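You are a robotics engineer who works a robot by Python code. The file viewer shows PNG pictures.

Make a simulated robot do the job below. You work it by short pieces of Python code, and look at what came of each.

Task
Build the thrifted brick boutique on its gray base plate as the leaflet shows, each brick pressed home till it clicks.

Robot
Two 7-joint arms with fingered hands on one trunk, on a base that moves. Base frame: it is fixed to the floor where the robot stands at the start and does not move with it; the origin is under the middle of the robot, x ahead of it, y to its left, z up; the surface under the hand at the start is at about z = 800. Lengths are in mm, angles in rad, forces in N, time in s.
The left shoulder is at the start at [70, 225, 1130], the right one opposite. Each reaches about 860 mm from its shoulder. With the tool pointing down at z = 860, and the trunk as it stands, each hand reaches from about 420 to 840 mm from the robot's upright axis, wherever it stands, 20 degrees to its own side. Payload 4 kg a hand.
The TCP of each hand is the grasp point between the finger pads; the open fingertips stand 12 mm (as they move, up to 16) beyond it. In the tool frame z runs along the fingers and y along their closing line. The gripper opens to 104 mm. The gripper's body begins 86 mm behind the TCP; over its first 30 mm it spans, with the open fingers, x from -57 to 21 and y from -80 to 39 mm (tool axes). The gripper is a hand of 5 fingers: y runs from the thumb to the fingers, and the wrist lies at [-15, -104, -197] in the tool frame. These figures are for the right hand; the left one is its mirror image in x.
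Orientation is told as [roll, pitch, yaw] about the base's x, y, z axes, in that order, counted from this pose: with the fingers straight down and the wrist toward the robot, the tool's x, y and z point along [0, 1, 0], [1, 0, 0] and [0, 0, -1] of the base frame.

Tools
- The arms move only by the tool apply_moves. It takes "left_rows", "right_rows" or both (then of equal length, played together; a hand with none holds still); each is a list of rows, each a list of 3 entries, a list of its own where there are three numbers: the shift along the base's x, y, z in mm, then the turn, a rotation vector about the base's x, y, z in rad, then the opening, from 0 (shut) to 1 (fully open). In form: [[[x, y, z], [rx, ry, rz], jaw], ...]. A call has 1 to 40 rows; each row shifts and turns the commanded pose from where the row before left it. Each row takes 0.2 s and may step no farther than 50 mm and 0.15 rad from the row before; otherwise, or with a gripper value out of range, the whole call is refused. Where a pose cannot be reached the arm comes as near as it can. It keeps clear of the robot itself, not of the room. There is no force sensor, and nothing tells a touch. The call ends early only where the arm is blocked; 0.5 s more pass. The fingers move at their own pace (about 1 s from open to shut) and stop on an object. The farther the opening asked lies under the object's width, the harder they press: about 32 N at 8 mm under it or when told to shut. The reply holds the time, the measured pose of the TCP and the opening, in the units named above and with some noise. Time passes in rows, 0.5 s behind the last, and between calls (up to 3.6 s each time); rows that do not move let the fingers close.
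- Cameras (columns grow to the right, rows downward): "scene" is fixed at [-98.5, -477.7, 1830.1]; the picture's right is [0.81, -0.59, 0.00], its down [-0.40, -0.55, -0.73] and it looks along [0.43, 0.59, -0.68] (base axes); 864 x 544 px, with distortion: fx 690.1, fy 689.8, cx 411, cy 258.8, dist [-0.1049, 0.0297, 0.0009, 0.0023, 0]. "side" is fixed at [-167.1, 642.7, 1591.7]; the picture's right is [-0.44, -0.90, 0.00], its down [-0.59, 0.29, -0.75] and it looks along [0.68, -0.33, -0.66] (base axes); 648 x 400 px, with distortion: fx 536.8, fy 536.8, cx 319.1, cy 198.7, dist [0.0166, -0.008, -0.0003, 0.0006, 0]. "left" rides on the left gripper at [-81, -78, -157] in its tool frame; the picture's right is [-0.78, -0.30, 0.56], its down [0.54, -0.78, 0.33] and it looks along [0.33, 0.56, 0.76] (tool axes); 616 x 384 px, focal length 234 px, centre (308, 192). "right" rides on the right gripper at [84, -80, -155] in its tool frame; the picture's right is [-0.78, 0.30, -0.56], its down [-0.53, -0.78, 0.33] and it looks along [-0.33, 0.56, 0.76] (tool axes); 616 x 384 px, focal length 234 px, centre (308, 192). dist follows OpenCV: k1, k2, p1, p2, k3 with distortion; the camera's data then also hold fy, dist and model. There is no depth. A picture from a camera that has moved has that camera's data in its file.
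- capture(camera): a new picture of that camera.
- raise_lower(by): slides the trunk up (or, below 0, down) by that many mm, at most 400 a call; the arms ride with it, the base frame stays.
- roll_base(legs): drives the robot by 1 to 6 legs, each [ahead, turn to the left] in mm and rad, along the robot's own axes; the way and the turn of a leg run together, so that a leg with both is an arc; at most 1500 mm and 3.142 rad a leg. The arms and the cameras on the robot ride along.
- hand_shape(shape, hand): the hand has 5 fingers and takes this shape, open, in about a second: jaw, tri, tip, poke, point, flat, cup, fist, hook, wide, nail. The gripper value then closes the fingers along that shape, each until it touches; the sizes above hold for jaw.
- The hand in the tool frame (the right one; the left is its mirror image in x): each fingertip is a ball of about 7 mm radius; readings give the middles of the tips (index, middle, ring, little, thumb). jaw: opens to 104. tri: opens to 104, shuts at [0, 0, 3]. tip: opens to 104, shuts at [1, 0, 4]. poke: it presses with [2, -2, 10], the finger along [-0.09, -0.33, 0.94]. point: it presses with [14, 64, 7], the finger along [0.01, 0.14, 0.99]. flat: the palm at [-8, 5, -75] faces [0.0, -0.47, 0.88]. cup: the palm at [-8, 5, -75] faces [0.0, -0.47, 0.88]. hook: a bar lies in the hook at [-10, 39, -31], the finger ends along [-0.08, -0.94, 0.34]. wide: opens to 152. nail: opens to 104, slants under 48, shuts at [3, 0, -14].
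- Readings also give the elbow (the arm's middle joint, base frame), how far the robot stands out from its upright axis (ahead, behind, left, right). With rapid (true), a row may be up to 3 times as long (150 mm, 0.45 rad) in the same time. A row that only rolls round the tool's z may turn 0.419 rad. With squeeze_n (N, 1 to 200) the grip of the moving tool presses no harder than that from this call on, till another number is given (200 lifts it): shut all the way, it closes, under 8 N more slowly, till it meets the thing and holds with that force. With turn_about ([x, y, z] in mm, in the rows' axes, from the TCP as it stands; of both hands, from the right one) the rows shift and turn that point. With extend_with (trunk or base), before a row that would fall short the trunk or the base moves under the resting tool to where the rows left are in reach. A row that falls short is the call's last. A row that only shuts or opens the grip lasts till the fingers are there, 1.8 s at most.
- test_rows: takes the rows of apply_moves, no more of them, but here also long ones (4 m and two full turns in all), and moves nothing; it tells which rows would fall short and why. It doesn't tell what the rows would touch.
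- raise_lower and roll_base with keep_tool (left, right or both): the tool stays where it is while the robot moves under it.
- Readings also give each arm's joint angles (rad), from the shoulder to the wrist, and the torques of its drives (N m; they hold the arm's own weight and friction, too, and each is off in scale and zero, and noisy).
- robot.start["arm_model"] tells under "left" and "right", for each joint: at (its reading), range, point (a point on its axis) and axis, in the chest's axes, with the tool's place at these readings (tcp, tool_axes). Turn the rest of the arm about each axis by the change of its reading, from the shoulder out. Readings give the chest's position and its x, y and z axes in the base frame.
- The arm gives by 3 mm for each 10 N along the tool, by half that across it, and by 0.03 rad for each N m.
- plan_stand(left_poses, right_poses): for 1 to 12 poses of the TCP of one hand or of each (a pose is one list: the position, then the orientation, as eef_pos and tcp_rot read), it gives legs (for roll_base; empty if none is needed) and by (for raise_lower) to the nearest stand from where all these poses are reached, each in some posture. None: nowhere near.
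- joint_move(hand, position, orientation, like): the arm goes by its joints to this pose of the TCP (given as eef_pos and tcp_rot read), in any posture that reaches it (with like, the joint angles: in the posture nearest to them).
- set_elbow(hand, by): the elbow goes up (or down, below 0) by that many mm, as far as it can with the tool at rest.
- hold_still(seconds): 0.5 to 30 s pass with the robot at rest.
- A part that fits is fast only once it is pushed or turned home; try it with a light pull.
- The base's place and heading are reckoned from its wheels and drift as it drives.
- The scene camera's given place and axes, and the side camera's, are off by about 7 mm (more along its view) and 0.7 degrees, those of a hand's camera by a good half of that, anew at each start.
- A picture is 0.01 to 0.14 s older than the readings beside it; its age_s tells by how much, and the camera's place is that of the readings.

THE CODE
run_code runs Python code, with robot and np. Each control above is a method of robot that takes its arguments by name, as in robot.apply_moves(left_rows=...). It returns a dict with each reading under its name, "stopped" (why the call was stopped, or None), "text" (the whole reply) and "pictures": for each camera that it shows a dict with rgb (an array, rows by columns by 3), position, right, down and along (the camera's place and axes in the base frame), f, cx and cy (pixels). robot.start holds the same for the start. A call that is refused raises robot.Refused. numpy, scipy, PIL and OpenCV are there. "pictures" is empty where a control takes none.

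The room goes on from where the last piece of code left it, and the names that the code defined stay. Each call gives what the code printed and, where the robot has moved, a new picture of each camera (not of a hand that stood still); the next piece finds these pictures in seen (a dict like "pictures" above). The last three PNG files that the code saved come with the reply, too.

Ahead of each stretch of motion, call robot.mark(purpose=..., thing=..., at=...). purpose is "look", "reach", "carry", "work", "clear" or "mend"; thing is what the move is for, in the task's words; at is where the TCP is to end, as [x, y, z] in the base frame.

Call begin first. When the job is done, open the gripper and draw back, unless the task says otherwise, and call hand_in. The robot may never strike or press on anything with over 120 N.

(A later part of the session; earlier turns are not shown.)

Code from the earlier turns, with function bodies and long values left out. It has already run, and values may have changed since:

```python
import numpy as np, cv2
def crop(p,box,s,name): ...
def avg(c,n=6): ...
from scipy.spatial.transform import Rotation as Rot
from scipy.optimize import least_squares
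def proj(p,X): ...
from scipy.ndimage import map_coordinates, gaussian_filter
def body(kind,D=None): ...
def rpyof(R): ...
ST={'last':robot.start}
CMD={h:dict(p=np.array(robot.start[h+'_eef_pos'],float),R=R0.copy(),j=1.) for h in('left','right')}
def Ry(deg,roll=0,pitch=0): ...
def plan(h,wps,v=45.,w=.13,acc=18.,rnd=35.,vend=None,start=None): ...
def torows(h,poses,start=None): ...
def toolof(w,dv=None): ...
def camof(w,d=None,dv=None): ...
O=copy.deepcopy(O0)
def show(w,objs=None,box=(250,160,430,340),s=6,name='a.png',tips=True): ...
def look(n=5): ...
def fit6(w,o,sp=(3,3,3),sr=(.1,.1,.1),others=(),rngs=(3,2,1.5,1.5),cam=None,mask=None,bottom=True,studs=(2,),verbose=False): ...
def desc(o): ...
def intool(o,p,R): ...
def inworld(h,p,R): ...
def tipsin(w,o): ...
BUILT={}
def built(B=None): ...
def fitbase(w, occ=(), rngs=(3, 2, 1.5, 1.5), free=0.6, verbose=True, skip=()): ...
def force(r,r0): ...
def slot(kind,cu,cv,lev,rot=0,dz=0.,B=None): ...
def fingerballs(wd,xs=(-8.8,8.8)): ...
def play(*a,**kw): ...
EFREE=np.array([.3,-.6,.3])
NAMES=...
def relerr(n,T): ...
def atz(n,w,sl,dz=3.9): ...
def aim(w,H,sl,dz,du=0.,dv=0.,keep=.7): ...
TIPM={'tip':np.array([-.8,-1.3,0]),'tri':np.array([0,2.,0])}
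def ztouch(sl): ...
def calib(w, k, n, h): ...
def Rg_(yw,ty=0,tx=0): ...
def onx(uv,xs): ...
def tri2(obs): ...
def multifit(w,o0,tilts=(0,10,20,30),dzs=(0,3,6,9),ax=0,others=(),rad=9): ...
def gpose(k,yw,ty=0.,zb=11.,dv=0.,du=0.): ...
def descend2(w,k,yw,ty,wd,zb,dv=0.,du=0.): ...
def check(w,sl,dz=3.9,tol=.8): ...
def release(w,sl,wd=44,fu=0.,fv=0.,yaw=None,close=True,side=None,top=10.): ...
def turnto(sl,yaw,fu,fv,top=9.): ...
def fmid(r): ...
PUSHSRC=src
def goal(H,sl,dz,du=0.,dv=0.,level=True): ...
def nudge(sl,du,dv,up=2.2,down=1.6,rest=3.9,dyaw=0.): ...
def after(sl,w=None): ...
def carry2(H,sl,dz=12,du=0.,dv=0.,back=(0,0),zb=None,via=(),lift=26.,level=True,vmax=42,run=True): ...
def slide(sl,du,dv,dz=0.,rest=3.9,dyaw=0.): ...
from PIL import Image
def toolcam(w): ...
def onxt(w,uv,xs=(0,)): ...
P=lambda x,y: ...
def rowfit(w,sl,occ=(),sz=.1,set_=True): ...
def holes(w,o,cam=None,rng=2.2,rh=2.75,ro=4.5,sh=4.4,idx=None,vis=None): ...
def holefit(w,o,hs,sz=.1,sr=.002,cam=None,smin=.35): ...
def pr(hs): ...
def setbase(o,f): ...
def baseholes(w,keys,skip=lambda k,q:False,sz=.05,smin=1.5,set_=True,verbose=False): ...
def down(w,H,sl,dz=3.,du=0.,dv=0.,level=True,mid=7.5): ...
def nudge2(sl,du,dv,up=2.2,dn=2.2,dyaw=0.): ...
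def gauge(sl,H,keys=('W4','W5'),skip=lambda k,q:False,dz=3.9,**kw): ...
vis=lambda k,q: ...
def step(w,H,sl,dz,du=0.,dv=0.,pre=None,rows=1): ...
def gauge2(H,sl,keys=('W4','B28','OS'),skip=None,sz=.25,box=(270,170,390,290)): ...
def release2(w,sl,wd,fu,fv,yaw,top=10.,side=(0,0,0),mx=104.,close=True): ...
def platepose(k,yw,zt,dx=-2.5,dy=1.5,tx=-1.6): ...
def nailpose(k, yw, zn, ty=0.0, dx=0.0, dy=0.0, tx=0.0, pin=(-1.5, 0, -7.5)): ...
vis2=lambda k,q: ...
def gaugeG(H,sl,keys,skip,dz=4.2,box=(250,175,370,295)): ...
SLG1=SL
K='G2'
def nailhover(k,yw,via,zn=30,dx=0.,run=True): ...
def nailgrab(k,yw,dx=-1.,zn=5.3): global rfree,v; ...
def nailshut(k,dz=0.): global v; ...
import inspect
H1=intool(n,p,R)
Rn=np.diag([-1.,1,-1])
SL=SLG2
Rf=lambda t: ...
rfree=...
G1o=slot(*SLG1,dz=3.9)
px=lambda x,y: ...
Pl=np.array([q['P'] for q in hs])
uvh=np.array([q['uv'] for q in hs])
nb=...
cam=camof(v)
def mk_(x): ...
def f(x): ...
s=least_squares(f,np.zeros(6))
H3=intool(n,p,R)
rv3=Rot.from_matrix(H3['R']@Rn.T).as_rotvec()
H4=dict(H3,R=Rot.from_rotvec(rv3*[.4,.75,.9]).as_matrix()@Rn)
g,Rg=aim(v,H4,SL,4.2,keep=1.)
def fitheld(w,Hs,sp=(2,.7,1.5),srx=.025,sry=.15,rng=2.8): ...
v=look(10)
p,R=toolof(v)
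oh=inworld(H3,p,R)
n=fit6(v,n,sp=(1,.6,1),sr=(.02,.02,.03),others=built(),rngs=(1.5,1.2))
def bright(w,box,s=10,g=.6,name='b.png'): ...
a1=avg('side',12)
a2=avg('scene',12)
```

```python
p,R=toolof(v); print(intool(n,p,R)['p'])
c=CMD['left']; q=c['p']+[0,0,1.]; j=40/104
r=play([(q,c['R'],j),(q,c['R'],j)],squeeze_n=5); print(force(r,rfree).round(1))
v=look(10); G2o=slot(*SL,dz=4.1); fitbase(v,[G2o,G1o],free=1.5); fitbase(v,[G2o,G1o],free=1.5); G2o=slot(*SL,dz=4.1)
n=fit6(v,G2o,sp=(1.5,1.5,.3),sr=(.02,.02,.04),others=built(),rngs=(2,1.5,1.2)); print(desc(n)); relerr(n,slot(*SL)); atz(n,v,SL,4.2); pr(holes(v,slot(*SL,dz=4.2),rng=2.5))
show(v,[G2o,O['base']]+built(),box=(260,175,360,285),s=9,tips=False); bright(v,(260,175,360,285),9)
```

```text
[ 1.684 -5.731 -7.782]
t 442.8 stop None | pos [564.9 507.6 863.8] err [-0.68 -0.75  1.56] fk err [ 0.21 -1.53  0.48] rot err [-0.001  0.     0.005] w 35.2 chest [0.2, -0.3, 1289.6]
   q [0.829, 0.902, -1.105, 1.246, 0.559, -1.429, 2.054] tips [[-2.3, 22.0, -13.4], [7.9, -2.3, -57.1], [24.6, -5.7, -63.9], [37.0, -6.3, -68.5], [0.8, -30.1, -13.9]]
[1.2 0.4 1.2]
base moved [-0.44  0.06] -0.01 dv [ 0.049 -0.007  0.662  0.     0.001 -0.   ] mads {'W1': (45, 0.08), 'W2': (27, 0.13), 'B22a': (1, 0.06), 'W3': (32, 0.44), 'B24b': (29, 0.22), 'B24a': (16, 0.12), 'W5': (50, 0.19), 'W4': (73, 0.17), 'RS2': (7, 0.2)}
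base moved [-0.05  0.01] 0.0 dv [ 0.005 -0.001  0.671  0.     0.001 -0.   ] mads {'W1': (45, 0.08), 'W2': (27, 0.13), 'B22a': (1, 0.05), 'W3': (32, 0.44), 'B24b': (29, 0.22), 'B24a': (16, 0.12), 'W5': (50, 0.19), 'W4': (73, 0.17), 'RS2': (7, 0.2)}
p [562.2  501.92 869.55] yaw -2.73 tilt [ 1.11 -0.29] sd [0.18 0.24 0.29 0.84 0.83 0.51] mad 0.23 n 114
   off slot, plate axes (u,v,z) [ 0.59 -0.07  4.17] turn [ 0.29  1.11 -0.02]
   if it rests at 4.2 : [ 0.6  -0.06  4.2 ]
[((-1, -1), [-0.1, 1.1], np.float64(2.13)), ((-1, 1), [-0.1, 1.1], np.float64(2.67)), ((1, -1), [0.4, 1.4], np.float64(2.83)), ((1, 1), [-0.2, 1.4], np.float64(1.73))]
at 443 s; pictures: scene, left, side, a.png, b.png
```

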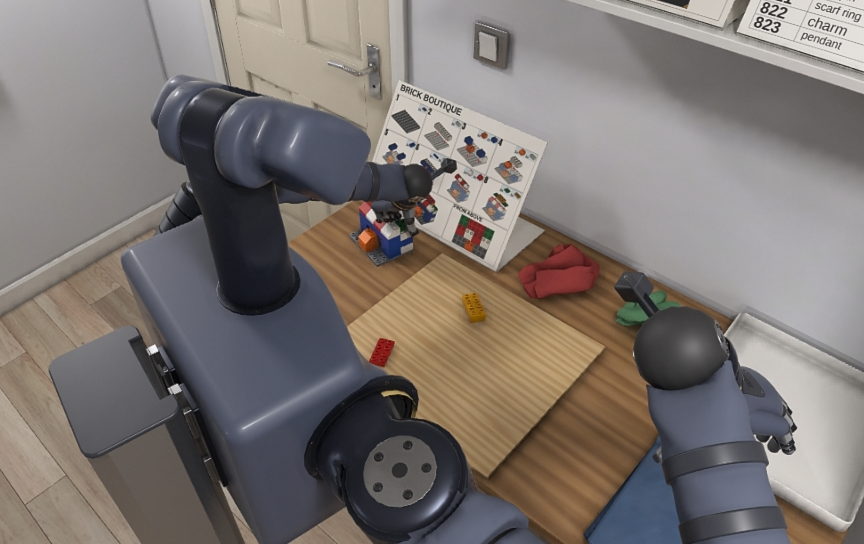

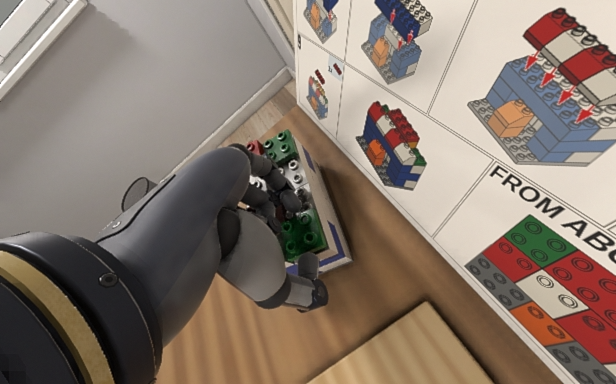

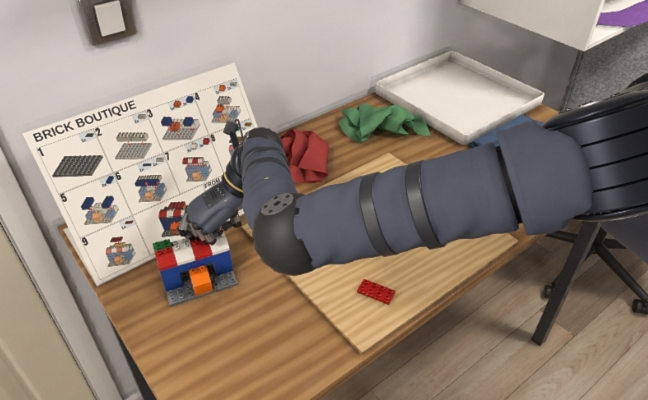

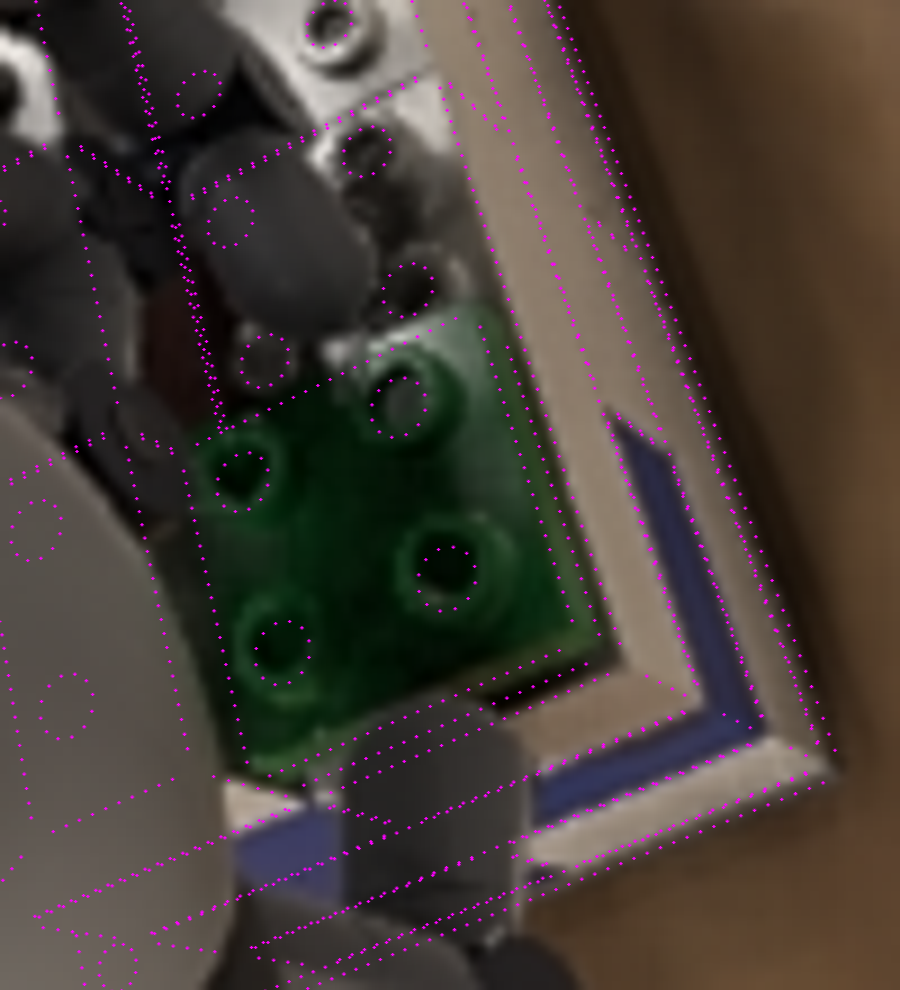

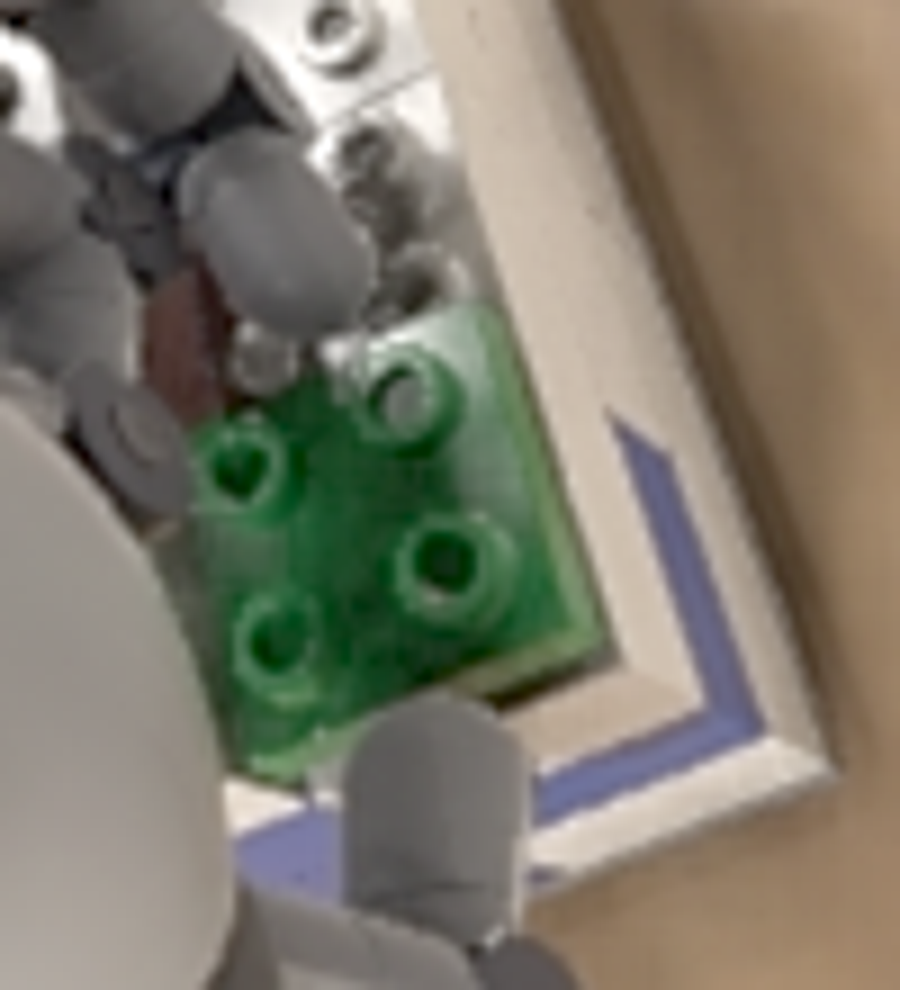

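```python
def planview(w,z,u0,u1,v0,v1,s=14,g=.6,marks=(),rects=()):
    B=O['base']; cam=camof(w); us=np.arange(u0,u1,1/s); vs=np.arange(v1,v0,-1/s); UU,VV=np.meshgrid(us,vs)
    Pw=np.c_[UU.ravel(),VV.ravel(),np.zeros(UU.size)]@B['R'].T+B['p']; Pw[:,2]=z; uv=proj(cam,Pw)
    im=np.stack([map_coordinates(w['rgb'][...,c].astype(float),[uv[:,1],uv[:,0]],order=3,mode='nearest').reshape(UU.shape) for c in range(3)],-1)
    im=np.ascontiguousarray(np.clip((np.maximum(im,0)/255)**g*255*1.15,0,255).astype(np.uint8))
    P2=lambda a,b:(int(round((a-u0)*s)),int(round((v1-b)*s)))
    for a,b in marks:
        for rr_ in (2.75,4.7):
            for t_ in np.linspace(0,2*np.pi,16,endpoint=False): cv2.circle(im,P2(a+rr_*np.cos(t_),b+rr_*np.sin(t_)),1,(255,0,255),-1)
    for (a0,a1_,b0,b1) in rects:
        for t_ in np.linspace(0,1,25):
            for pt in [(a0+(a1_-a0)*t_,b0),(a0+(a1_-a0)*t_,b1),(a0,b0+(b1-b0)*t_),(a1_,b0+(b1-b0)*t_)]: cv2.circle(im,P2(*pt),1,(0,255,255),-1)
    return im
v2=look(16); v2['dv']=v['dv'].copy()
zf=slot(*SL)['p'][2]; mk4=[(a,b) for a in (40,56) for b in (24,40)]
i1=planview(v2,zf+4.2+5.75+4.4,26,72,12,56,marks=mk4); i2=planview(v2,zf+4.2+5.75,26,72,12,56,rects=[(32.24,63.76,16.24,47.76)])
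i3=planview(v2,zf+4.2,26,72,12,56,rects=[(32.24,63.76,16.24,47.76)]); i4=planview(v2,zf,26,72,12,56,rects=[(32.24,63.76,16.24,47.76)])
Image.fromarray(np.vstack([np.hstack([i1,i2]),np.hstack([i3,i4])])).save('a.png')
i5=planview(v2,zf+4.4,-36,36,14,54,marks=[(a,b) for a in (-24,-8,8,24) for b in (24,40)]); i6=planview(v2,zf+4.0+5.75+4.4,-76,-4,14,54,marks=[(-a,b) for a,b in mk4])
Image.fromarray(np.vstack([i5,i6])).save('b.png')
pr(holes(v2,slot(*SLG1,dz=4.0))); pr(holes(v2,slot(*SL,dz=4.2)))
```

```text
[((-1, -1), [0.6, -0.4], np.float64(2.05)), ((-1, 1), [0.2, -0.1], np.float64(5.31)), ((1, -1), [0.3, -0.5], np.float64(4.97)), ((1, 1), [0.2, -0.2], np.float64(5.54))]
[((-1, -1), [-0.1, 1.1], np.float64(2.15)), ((-1, 1), [-0.0, 1.1], np.float64(2.66)), ((1, -1), [0.4, 1.4], np.float64(2.82)), ((1, 1), [-0.2, 1.4], np.float64(1.72))]
at 443 s; pictures: a.png, b.png
```

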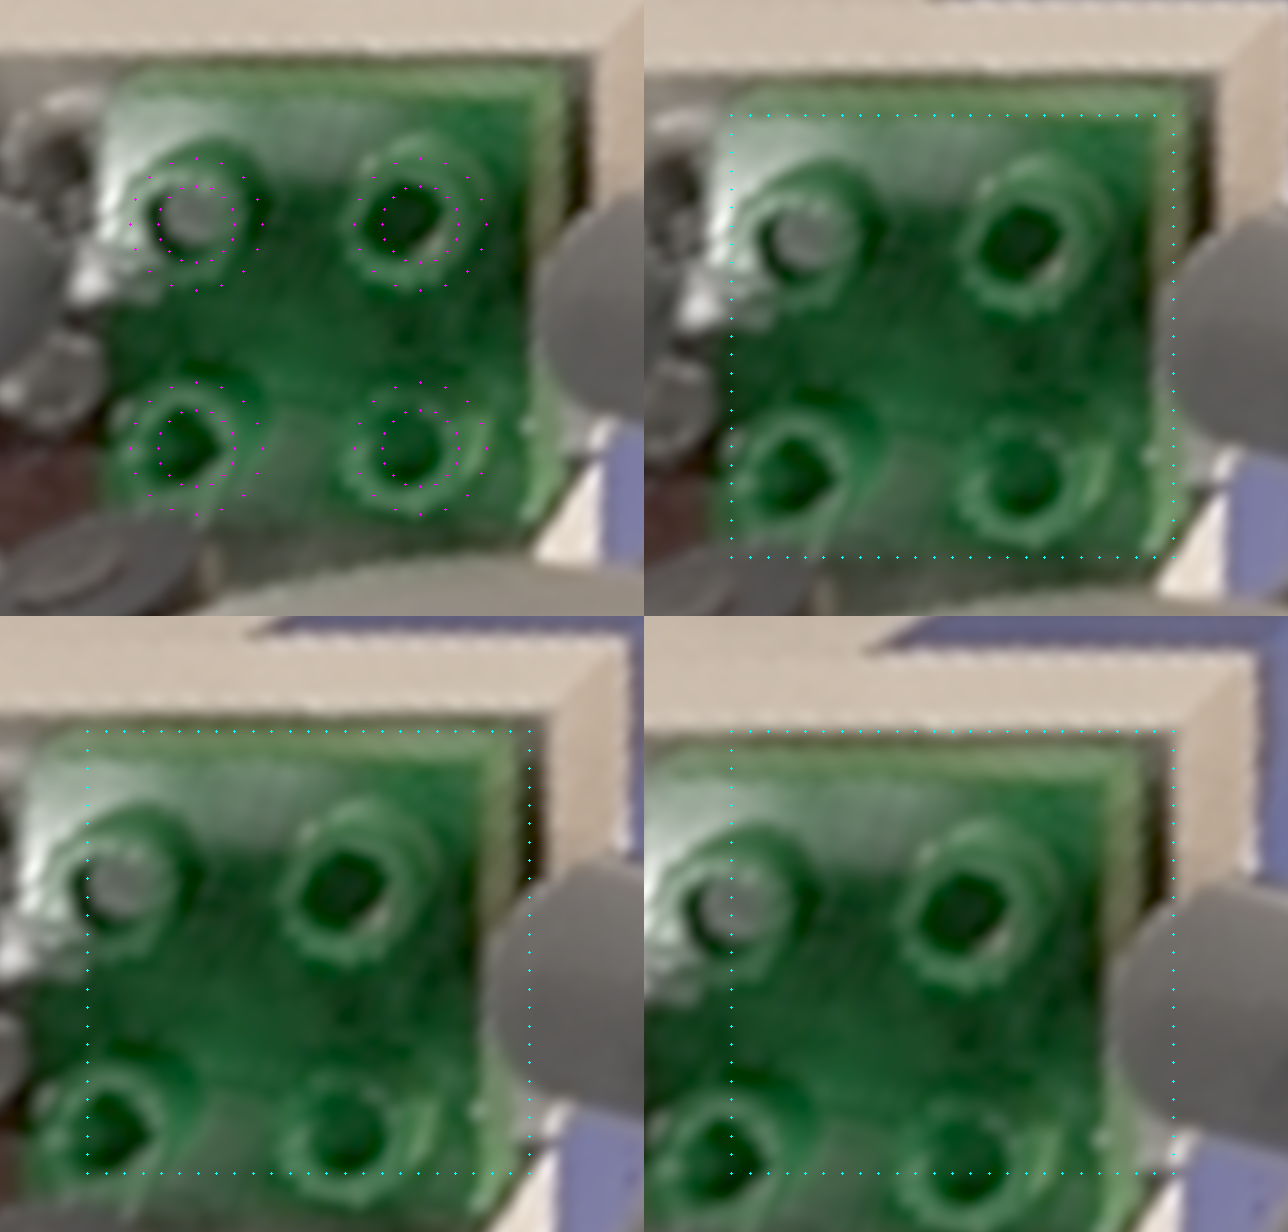

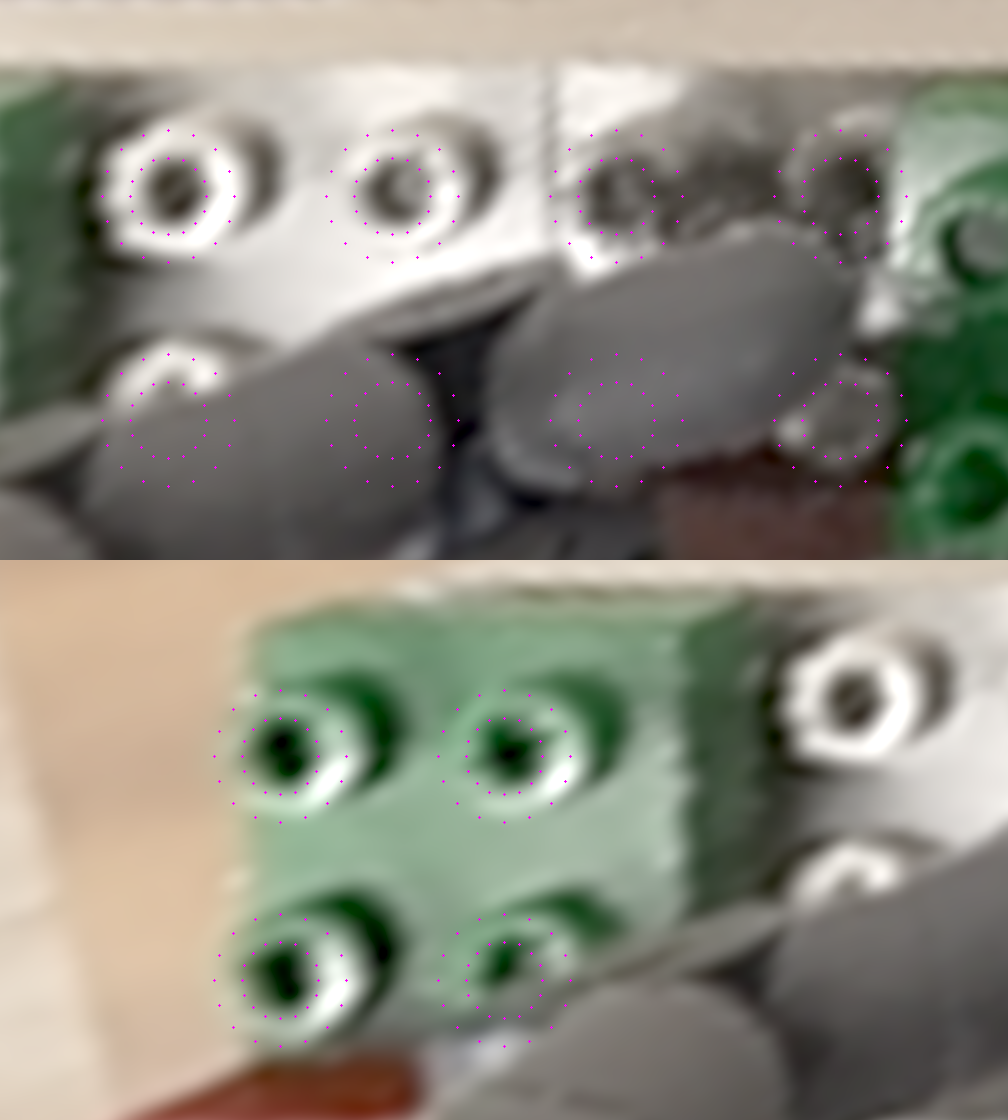

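```python
def gaugeP(w,sl,dz=4.2,u=(26,72),vv=(12,56),name='a.png'):
    T=slot(*sl); zf=T['p'][2]; hh=body(sl[0])[4]; V_,_,_,st,_=body(sl[0]); B=O['base']
    toB=lambda P:((np.atleast_2d(P)@T['R'].T+T['p']-B['p'])@B['R'])[:,:2]
    mk4=toB(np.c_[st,np.zeros(len(st))]); e=toB(V_); rc=[(e[:,0].min(),e[:,0].max(),e[:,1].min(),e[:,1].max())]
    s_=min(14,int(700/(u[1]-u[0])))
    i=[planview(w,zf+dz+hh+4.4,*u,*vv,s=s_,marks=mk4)]+[planview(w,z_,*u,*vv,s=s_,rects=rc) for z_ in (zf+dz+hh,zf+dz,zf)]
    Image.fromarray(np.vstack([np.hstack(i[:2]),np.hstack(i[2:])])).save(name); pr(holes(w,slot(*sl,dz=dz),rng=2.5))
c=CMD['left']; q=c['p']+O['base']['R']@[0.8,0,0]
robot.mark(purpose='carry',thing=NAMES[K],at=[float(a) for a in q])
r=play([(q,c['R'],0.),(q,c['R'],0.),(q,c['R'],0.)],squeeze_n=5); print(force(r,rfree).round(1))
v=look(14); fitbase(v,[G2o,G1o],free=1.5); fitbase(v,[G2o,G1o],free=1.5); gaugeP(v,SL)
```

```text
t 444.3 stop None | pos [565.1 506.6 863.1] err [-0.44 -0.95  0.86] fk err [ 0.02 -2.05  1.16] rot err [ 0.002 -0.003  0.003] w 24.9 chest [-0.3, -0.6, 1289.7]
   q [0.829, 0.902, -1.105, 1.25, 0.557, -1.431, 2.056] tips [[-2.0, 19.1, -13.6], [8.1, -4.3, -52.9], [24.3, -6.7, -60.8], [34.8, -6.7, -66.7], [-1.8, -23.2, -14.4]]
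[0.5 0.1 2.2]
base moved [-1.1   1.94] -0.11 dv [ 0.122 -0.216  0.827 -0.001  0.001  0.   ] mads {'W1': (47, 0.19), 'W2': (26, 0.15), 'B22a': (2, 0.54), 'W3': (32, 0.55), 'B24b': (27, 0.24), 'B24a': (16, 0.1), 'W5': (40, 0.21), 'W4': (54, 0.14), 'RS2': (7, 0.14)}
base moved [-0.13  0.23] -0.01 dv [ 0.014 -0.025  0.912 -0.001  0.001  0.   ] mads {'W1': (47, 0.19), 'W2': (26, 0.15), 'B22a': (2, 0.54), 'W3': (32, 0.55), 'B24b': (27, 0.25), 'B24a': (16, 0.1), 'W5': (40, 0.17), 'W4': (52, 0.14), 'RS2': (7, 0.16)}
[((-1, -1), [0.5, -0.8], np.float64(1.69)), ((-1, 1), [0.7, -0.4], np.float64(1.1)), ((1, -1), [1.0, -0.8], np.float64(2.56)), ((1, 1), [0.8, -0.9], np.float64(3.78))]
at 444 s; pictures: scene, left, side, a.png
```

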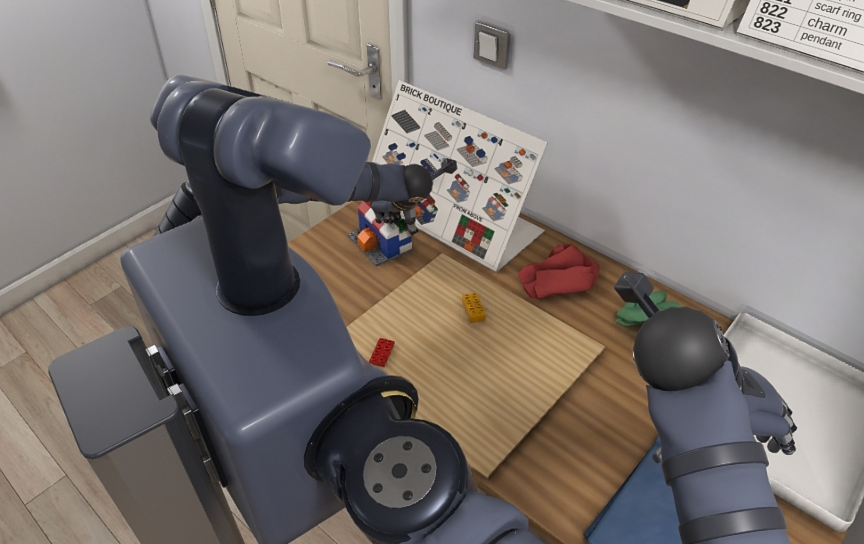

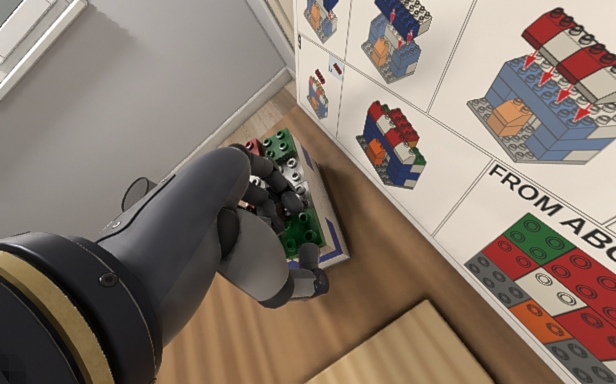

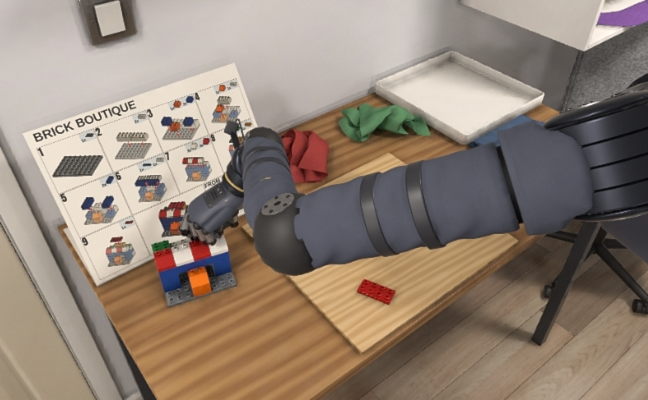

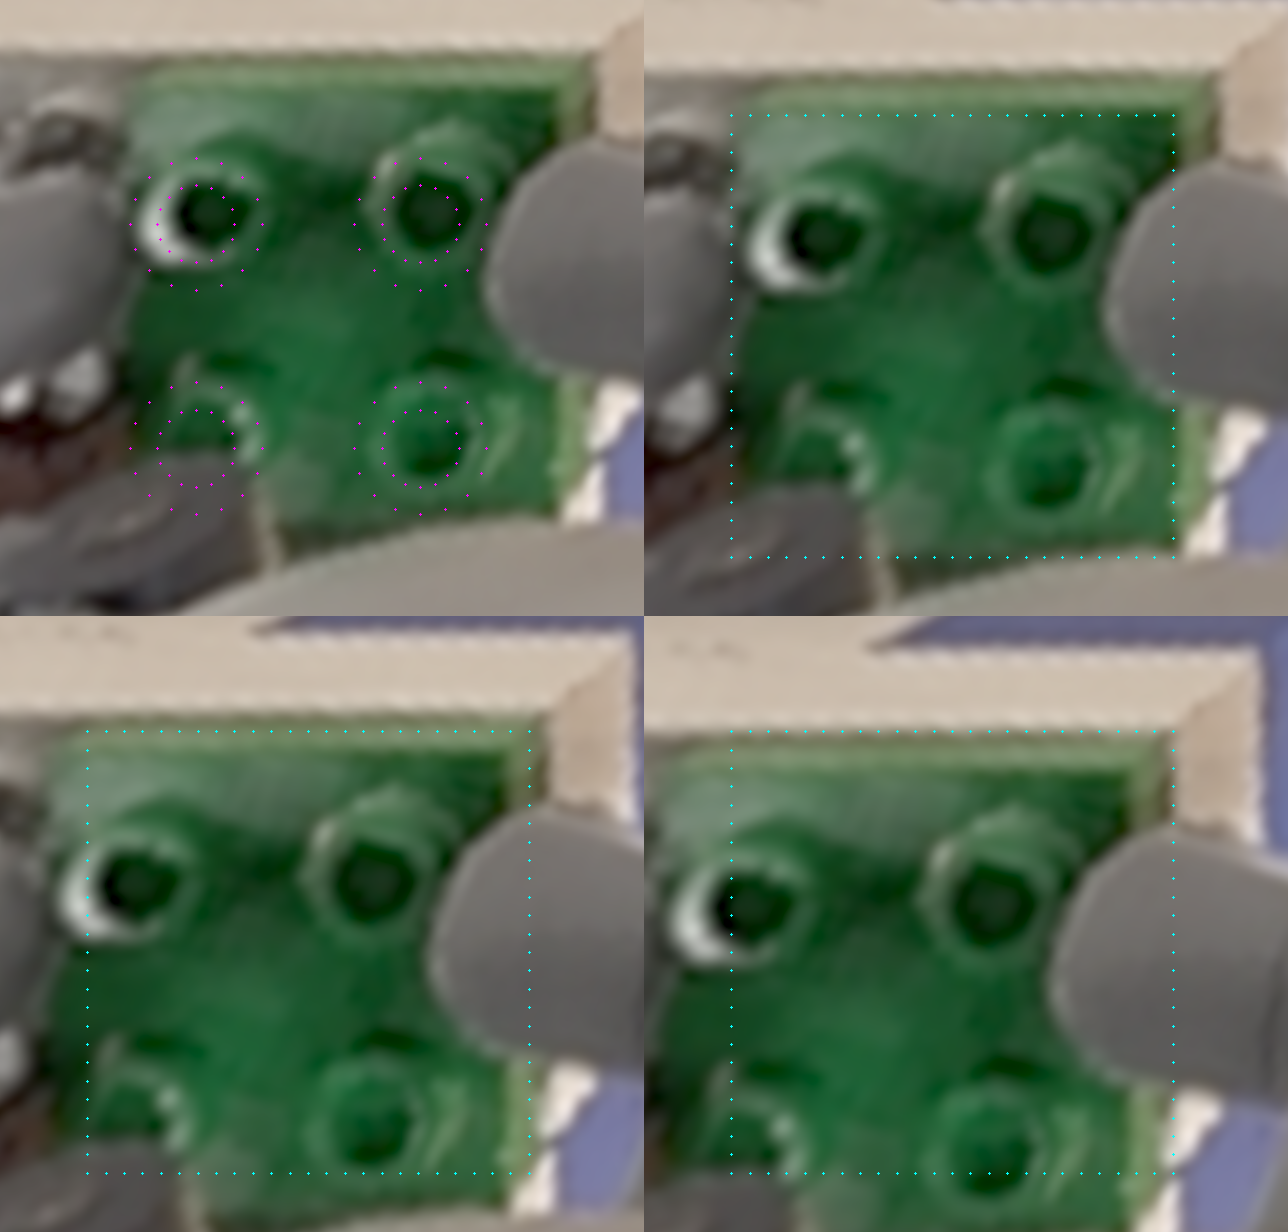

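```python
c=CMD['left']; j=38/104; T=slot(*SL); Rp=Ry(87.3); print(TIPM, ztouch(SL), EFREE)
q=T['p']+O['base']['R']@[0,2,0]-Rp@TIPM['tri']-EFREE*[1,2,0]; q[2]=902; print(q,c['p'])
robot.mark(purpose='clear',thing=NAMES[K],at=[float(a) for a in q])
ps=[(c['p']+[0,0,.5],c['R'],j),(c['p']+[0,0,1.5],c['R'],j)]
ps+=plan('left',[(c['p']+[0,0,14],None,j),(q,Rp,j)],v=16,acc=8,rnd=4,start=dict(p=ps[-1][0],R=c['R'],j=j))
t=robot.test_rows(left_rows=torows('left',ps))['text']; print(len(ps),t[:21]); assert 'every row' in t
r=play(ps,squeeze_n=5)
v=look(14); G2o=slot(*SL,dz=4.); G1o=slot(*SLG1,dz=4.); fitbase(v,[G2o,G1o],free=2); fitbase(v,[G2o,G1o],free=1.5); gaugeP(v,SL,dz=4.0); pr(holes(v,slot(*SLG1,dz=4.))); pr(holes(v,slot(*BUILT['W5']))); print(desc(O['base']))
```

```text
{'tip': array([-0.8, -1.3,  0. ]), 'tri': array([0.4, 2.6, 0. ])} 886.0225980742578 [ 0.3 -0.6  0.3]
[562.948 503.094 902.   ] [565.54  507.554 862.242]
7 every row is in reach
t 446.6 stop None | pos [562.4 503.  902.6] err [-0.55 -0.09  0.6 ] fk err [-1.67 -0.33  0.08] rot err [ 0.005 -0.002  0.006] w 39.7 chest [0.1, -0.2, 1289.7]
   q [0.909, 0.906, -1.107, 1.278, 0.595, -1.581, 1.899] tips [[-1.9, 26.1, -14.4], [9.0, -2.5, -46.6], [24.5, -7.1, -55.5], [36.8, -8.3, -61.8], [-0.5, -26.9, -14.9]]
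base moved [-0.61  1.01] 0.14 dv [ 0.038 -0.063  1.064 -0.     0.001 -0.   ] mads {'base': (17, 0.75), 'W1': (42, 0.17), 'W2': (23, 0.11), 'B22a': (15, 0.88), 'W3': (28, 0.54), 'B24b': (41, 0.27), 'B24a': (14, 0.12), 'W5': (87, 0.21), 'W4': (122, 0.15), 'B28': (16, 0.78), 'RS2': (3, 0.29), 'RS1': (26, 0.21), 'WS2': (37, 0.09)}
base moved [-0.04  0.07] -0.0 dv [ 0.005 -0.008  1.09  -0.     0.001  0.   ] mads {'base': (17, 0.75), 'W1': (42, 0.17), 'W2': (23, 0.11), 'B22a': (15, 0.87), 'W3': (28, 0.54), 'B24b': (41, 0.27), 'B24a': (14, 0.12), 'W5': (87, 0.21), 'W4': (122, 0.15), 'B28': (16, 0.85), 'RS2': (3, 0.29), 'RS1': (26, 0.21), 'WS2': (37, 0.09)}
[((-1, -1), [0.6, -0.6], np.float64(3.69)), ((-1, 1), [0.3, -0.5], np.float64(3.33)), ((1, -1), [-0.0, -0.5], np.float64(1.86)), ((1, 1), [0.5, -0.5], np.float64(2.58))]
[((-1, -1), [0.3, 0.1], np.float64(3.22)), ((-1, 1), [0.3, 0.5], np.float64(4.45)), ((1, -1), [0.3, -0.2], np.float64(3.34)), ((1, 1), [0.2, 0.3], np.float64(4.17))]
[((-3, -1), [1.6, 1.5], np.float64(0.13)), ((-3, 1), [-2.1, -0.6], np.float64(1.17)), ((-1, -1), [-2.0, -0.9], np.float64(1.67)), ((-1, 1), [-2.1, -0.6], np.float64(1.9)), ((1, -1), [-0.2, 0.1], np.float64(3.19)), ((1, 1), [-0.3, 0.1], np.float64(3.92)), ((3, -1), [-0.2, -0.1], np.float64(3.07)), ((3, 1), [-0.4, -0.2], np.float64(3.93))]
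p [530.72 555.21 800.68] yaw -92.68 tilt [0. 0.]
at 447 s; pictures: scene, left, side, a.png
```

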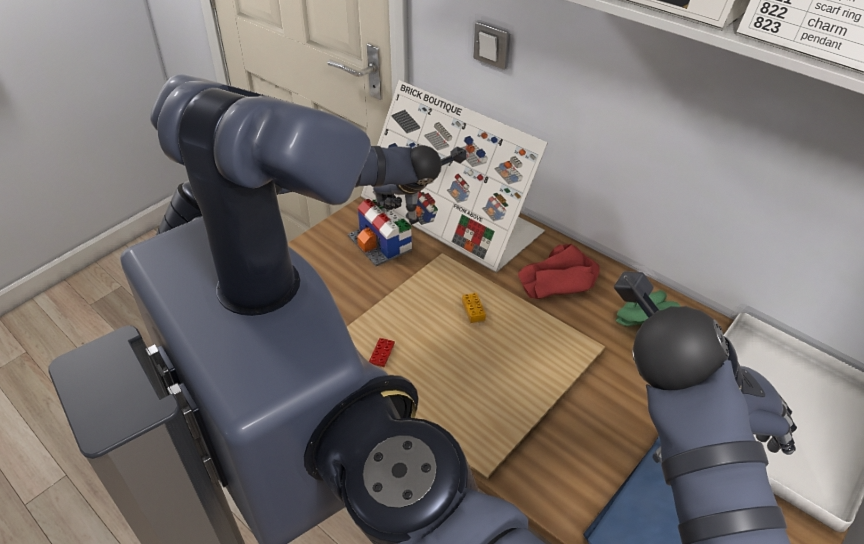

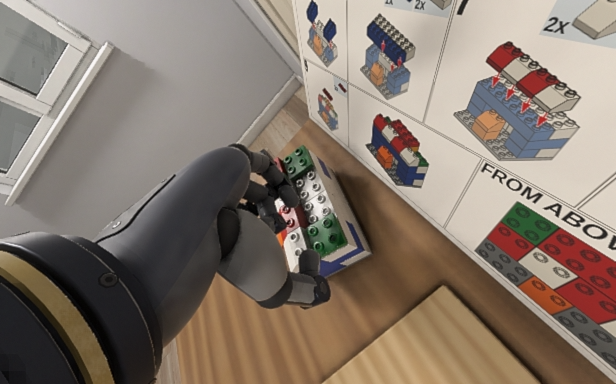

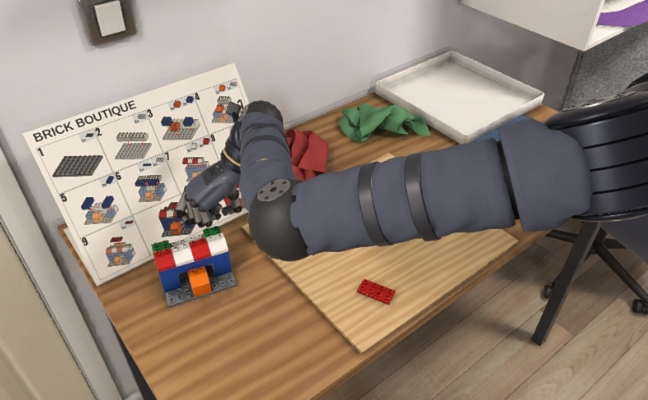

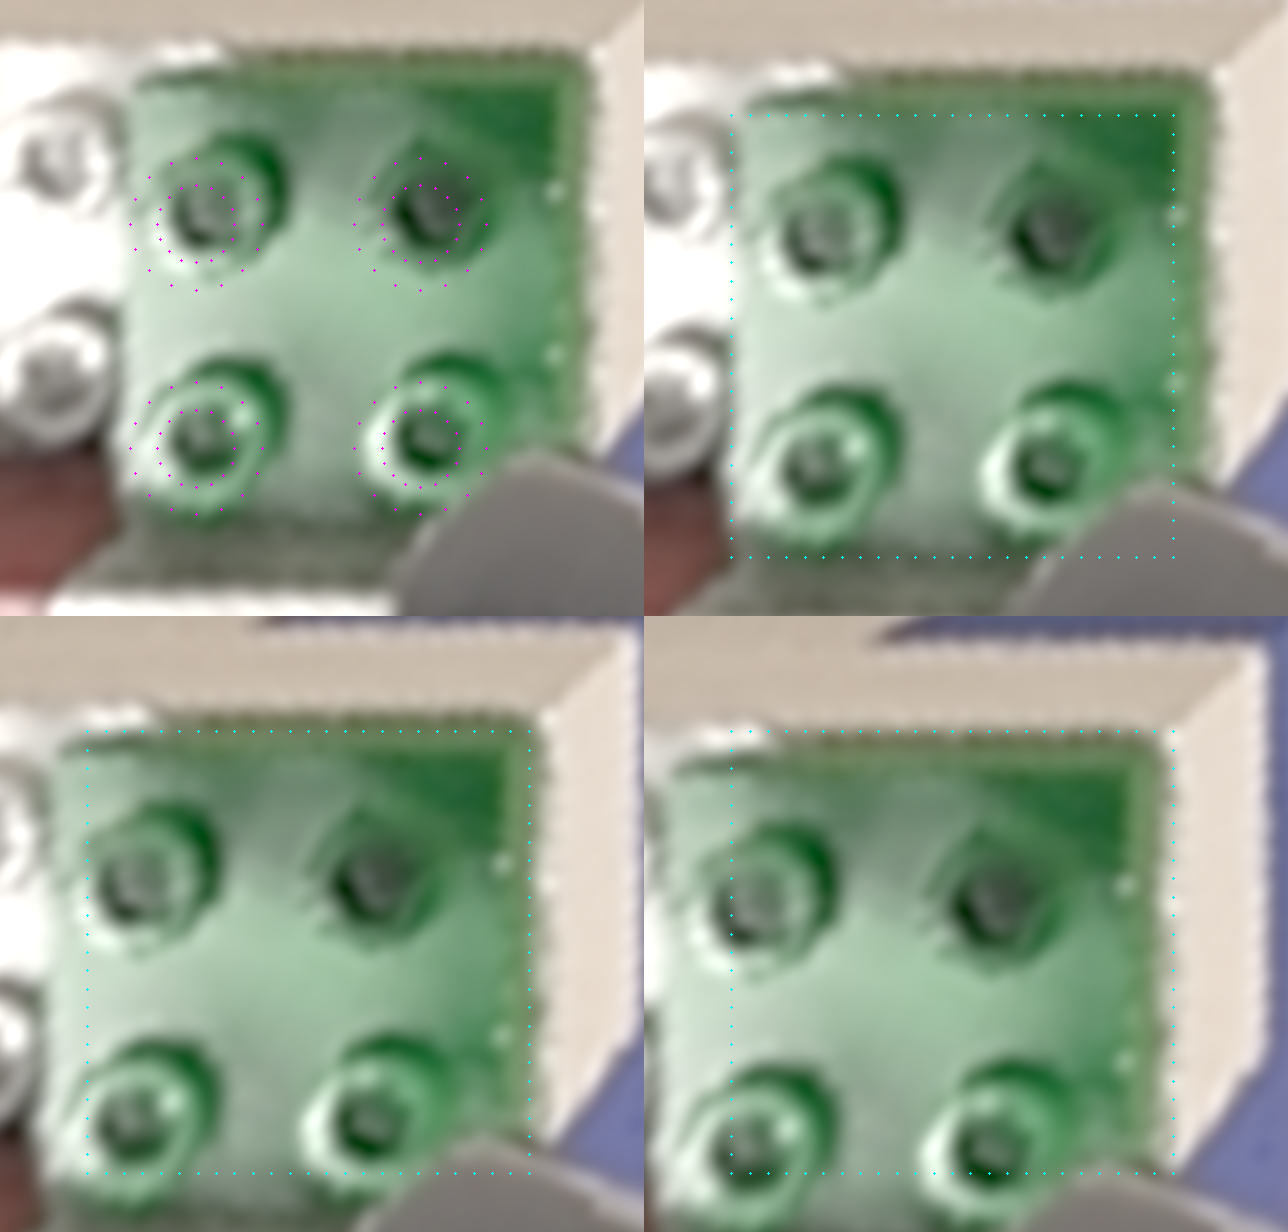

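```python
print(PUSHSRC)
T=slot(*SL); q=T['p']+O['base']['R']@[0,2,0]-Rp@TIPM['tri']-EFREE*[1,2,0]; q[2]=ztouch(SL)+10
robot.mark(purpose='work',thing=NAMES[K],at=[float(q[0]),float(q[1]),float(ztouch(SL))])
r=robot.hand_shape(shape='tri',hand='left'); ST['last']=r; CMD['left']['j']=1.; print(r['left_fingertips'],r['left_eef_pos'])
c=CMD['left']; q1=np.r_[q[:2],c['p'][2]]
r=play([(q1,Rp,0.),(q1,Rp,0.),(q1,Rp,0.),(q1-[0,0,2],Rp,0.),(q,Rp,0.)],squeeze_n=8); rfree=r
v=look(12); G2o=slot(*SL,dz=4.); G1o=slot(*SLG1,dz=4.); fitbase(v,[G2o,G1o],free=1.5); print(tipsin(v,G2o)); show(v,[G2o,G1o],box=(255,140,385,290),s=7)
```

```text
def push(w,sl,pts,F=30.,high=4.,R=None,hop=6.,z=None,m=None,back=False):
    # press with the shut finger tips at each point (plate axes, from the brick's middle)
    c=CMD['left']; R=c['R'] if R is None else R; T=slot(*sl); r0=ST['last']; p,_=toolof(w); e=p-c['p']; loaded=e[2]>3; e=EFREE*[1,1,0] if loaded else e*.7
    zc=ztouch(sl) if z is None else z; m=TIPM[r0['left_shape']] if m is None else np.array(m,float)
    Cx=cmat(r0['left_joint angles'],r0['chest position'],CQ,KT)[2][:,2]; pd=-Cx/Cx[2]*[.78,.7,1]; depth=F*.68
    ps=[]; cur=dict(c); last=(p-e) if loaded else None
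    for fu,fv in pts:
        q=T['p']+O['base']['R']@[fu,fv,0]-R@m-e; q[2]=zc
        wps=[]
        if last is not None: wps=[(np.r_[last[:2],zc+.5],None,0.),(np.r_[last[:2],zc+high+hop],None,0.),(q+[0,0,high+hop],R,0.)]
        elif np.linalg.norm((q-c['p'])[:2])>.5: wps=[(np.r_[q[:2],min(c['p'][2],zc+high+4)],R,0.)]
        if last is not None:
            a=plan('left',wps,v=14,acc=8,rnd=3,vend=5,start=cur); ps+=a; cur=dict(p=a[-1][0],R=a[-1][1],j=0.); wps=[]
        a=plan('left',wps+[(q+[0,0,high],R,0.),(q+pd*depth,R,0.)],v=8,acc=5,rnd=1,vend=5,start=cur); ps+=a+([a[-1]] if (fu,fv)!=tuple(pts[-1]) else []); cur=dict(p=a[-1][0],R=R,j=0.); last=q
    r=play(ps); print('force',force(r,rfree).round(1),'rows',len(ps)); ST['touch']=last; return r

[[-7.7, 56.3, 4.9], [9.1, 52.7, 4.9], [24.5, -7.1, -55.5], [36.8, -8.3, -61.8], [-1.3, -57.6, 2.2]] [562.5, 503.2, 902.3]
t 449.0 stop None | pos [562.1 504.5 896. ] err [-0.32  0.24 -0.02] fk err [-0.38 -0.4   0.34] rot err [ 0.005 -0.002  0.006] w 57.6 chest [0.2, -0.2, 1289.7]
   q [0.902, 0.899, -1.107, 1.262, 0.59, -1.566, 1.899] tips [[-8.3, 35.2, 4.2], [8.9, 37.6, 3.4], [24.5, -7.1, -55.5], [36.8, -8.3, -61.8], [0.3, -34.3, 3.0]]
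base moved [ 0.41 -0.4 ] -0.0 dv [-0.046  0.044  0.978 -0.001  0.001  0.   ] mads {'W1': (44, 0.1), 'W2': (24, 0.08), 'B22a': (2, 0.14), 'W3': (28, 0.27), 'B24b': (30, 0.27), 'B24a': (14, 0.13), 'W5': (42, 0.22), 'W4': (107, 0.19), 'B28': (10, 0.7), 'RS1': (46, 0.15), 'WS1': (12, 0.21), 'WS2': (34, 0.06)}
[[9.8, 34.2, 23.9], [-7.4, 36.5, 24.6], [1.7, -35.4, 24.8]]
at 450 s; pictures: scene, left, side, a.png
```

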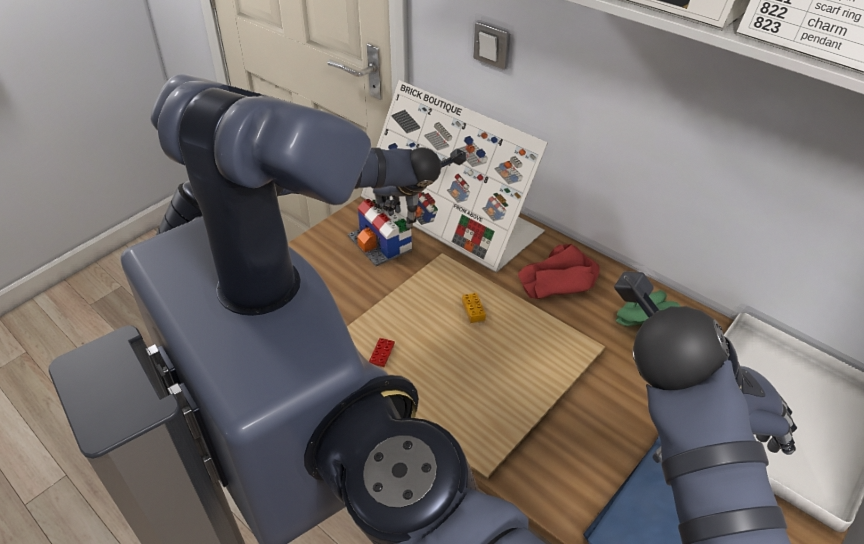

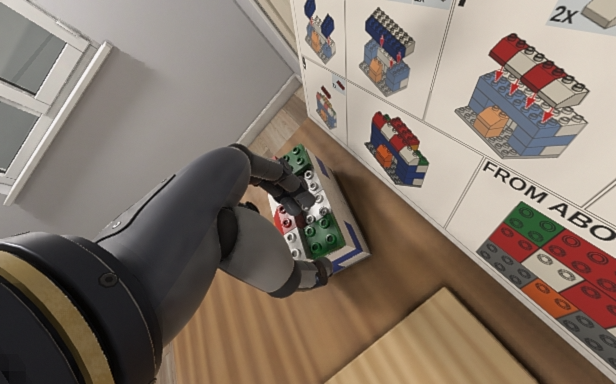

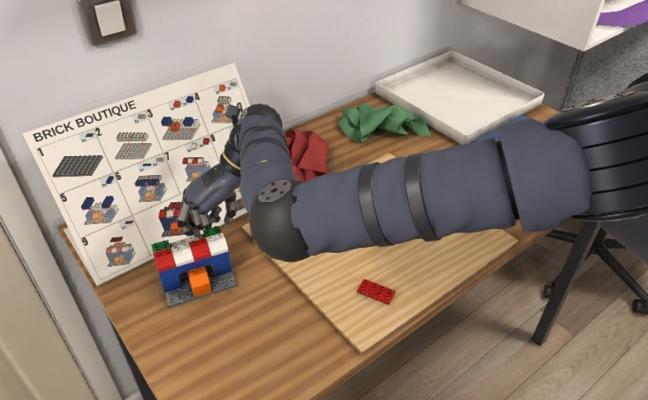

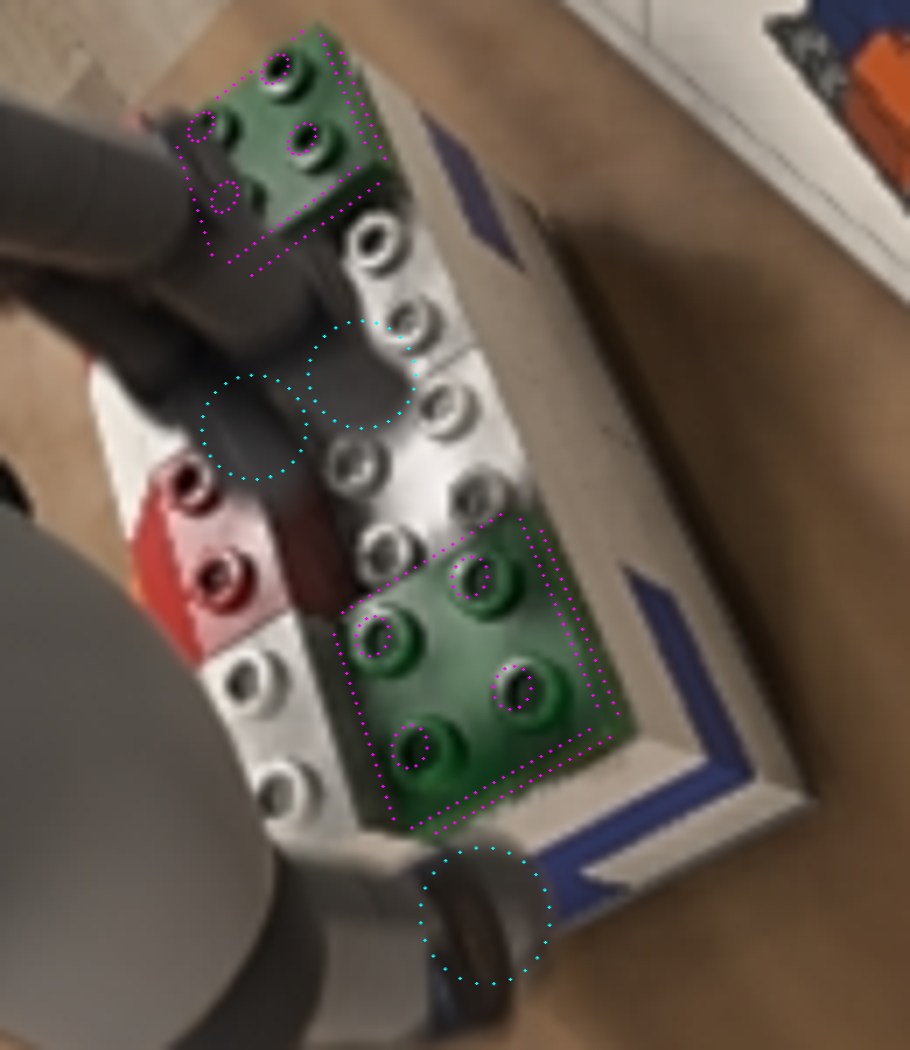

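```python
c=CMD['left']; T=slot(*SL); q=T['p']+O['base']['R']@[0,2,0]-Rp@TIPM['tri']-EFREE*[1,2,0]; q[2]=ztouch(SL)+8
r=play([(q,Rp,0.),(q,Rp,0.)],squeeze_n=12); rfree=r
v=look(12); G2o=slot(*SL,dz=4.); G1o=slot(*SLG1,dz=4.); fitbase(v,[G2o,G1o],free=1.5); G2o=slot(*SL,dz=4.); print(tipsin(v,G2o)); show(v,[G2o,G1o],box=(255,140,385,290),s=7)
```

```text
t 451.7 stop None | pos [561.1 504.9 893.7] err [-1.73  1.04 -0.32] fk err [-0.21  0.24  1.33] rot err [ 0.005 -0.002  0.006] w 0.0 chest [0.1, -0.2, 1289.7]
   q [0.901, 0.897, -1.107, 1.258, 0.588, -1.562, 1.901] tips [[-8.9, 2.8, 3.4], [8.8, 1.6, 2.8], [25.4, -6.3, -57.8], [35.7, -7.6, -63.9], [0.2, -5.0, 2.1]]
base moved [-0.32 -0.25] 0.05 dv [ 0.035  0.028  0.81   0.     0.001 -0.   ] mads {'base': (28, 0.14), 'W1': (45, 0.16), 'W2': (24, 0.09), 'B22a': (15, 0.55), 'W3': (28, 0.35), 'B24b': (49, 0.24), 'B24a': (14, 0.15), 'W5': (50, 0.16), 'W4': (66, 0.16), 'B28': (18, 0.16), 'RS2': (2, 0.15), 'RS1': (1, 0.57), 'WS2': (4, 0.17)}
[[10.2, 2.3, 22.3], [-7.5, 1.0, 22.8], [1.1, -5.6, 23.5]]
at 452 s; pictures: scene, left, side, a.png
```

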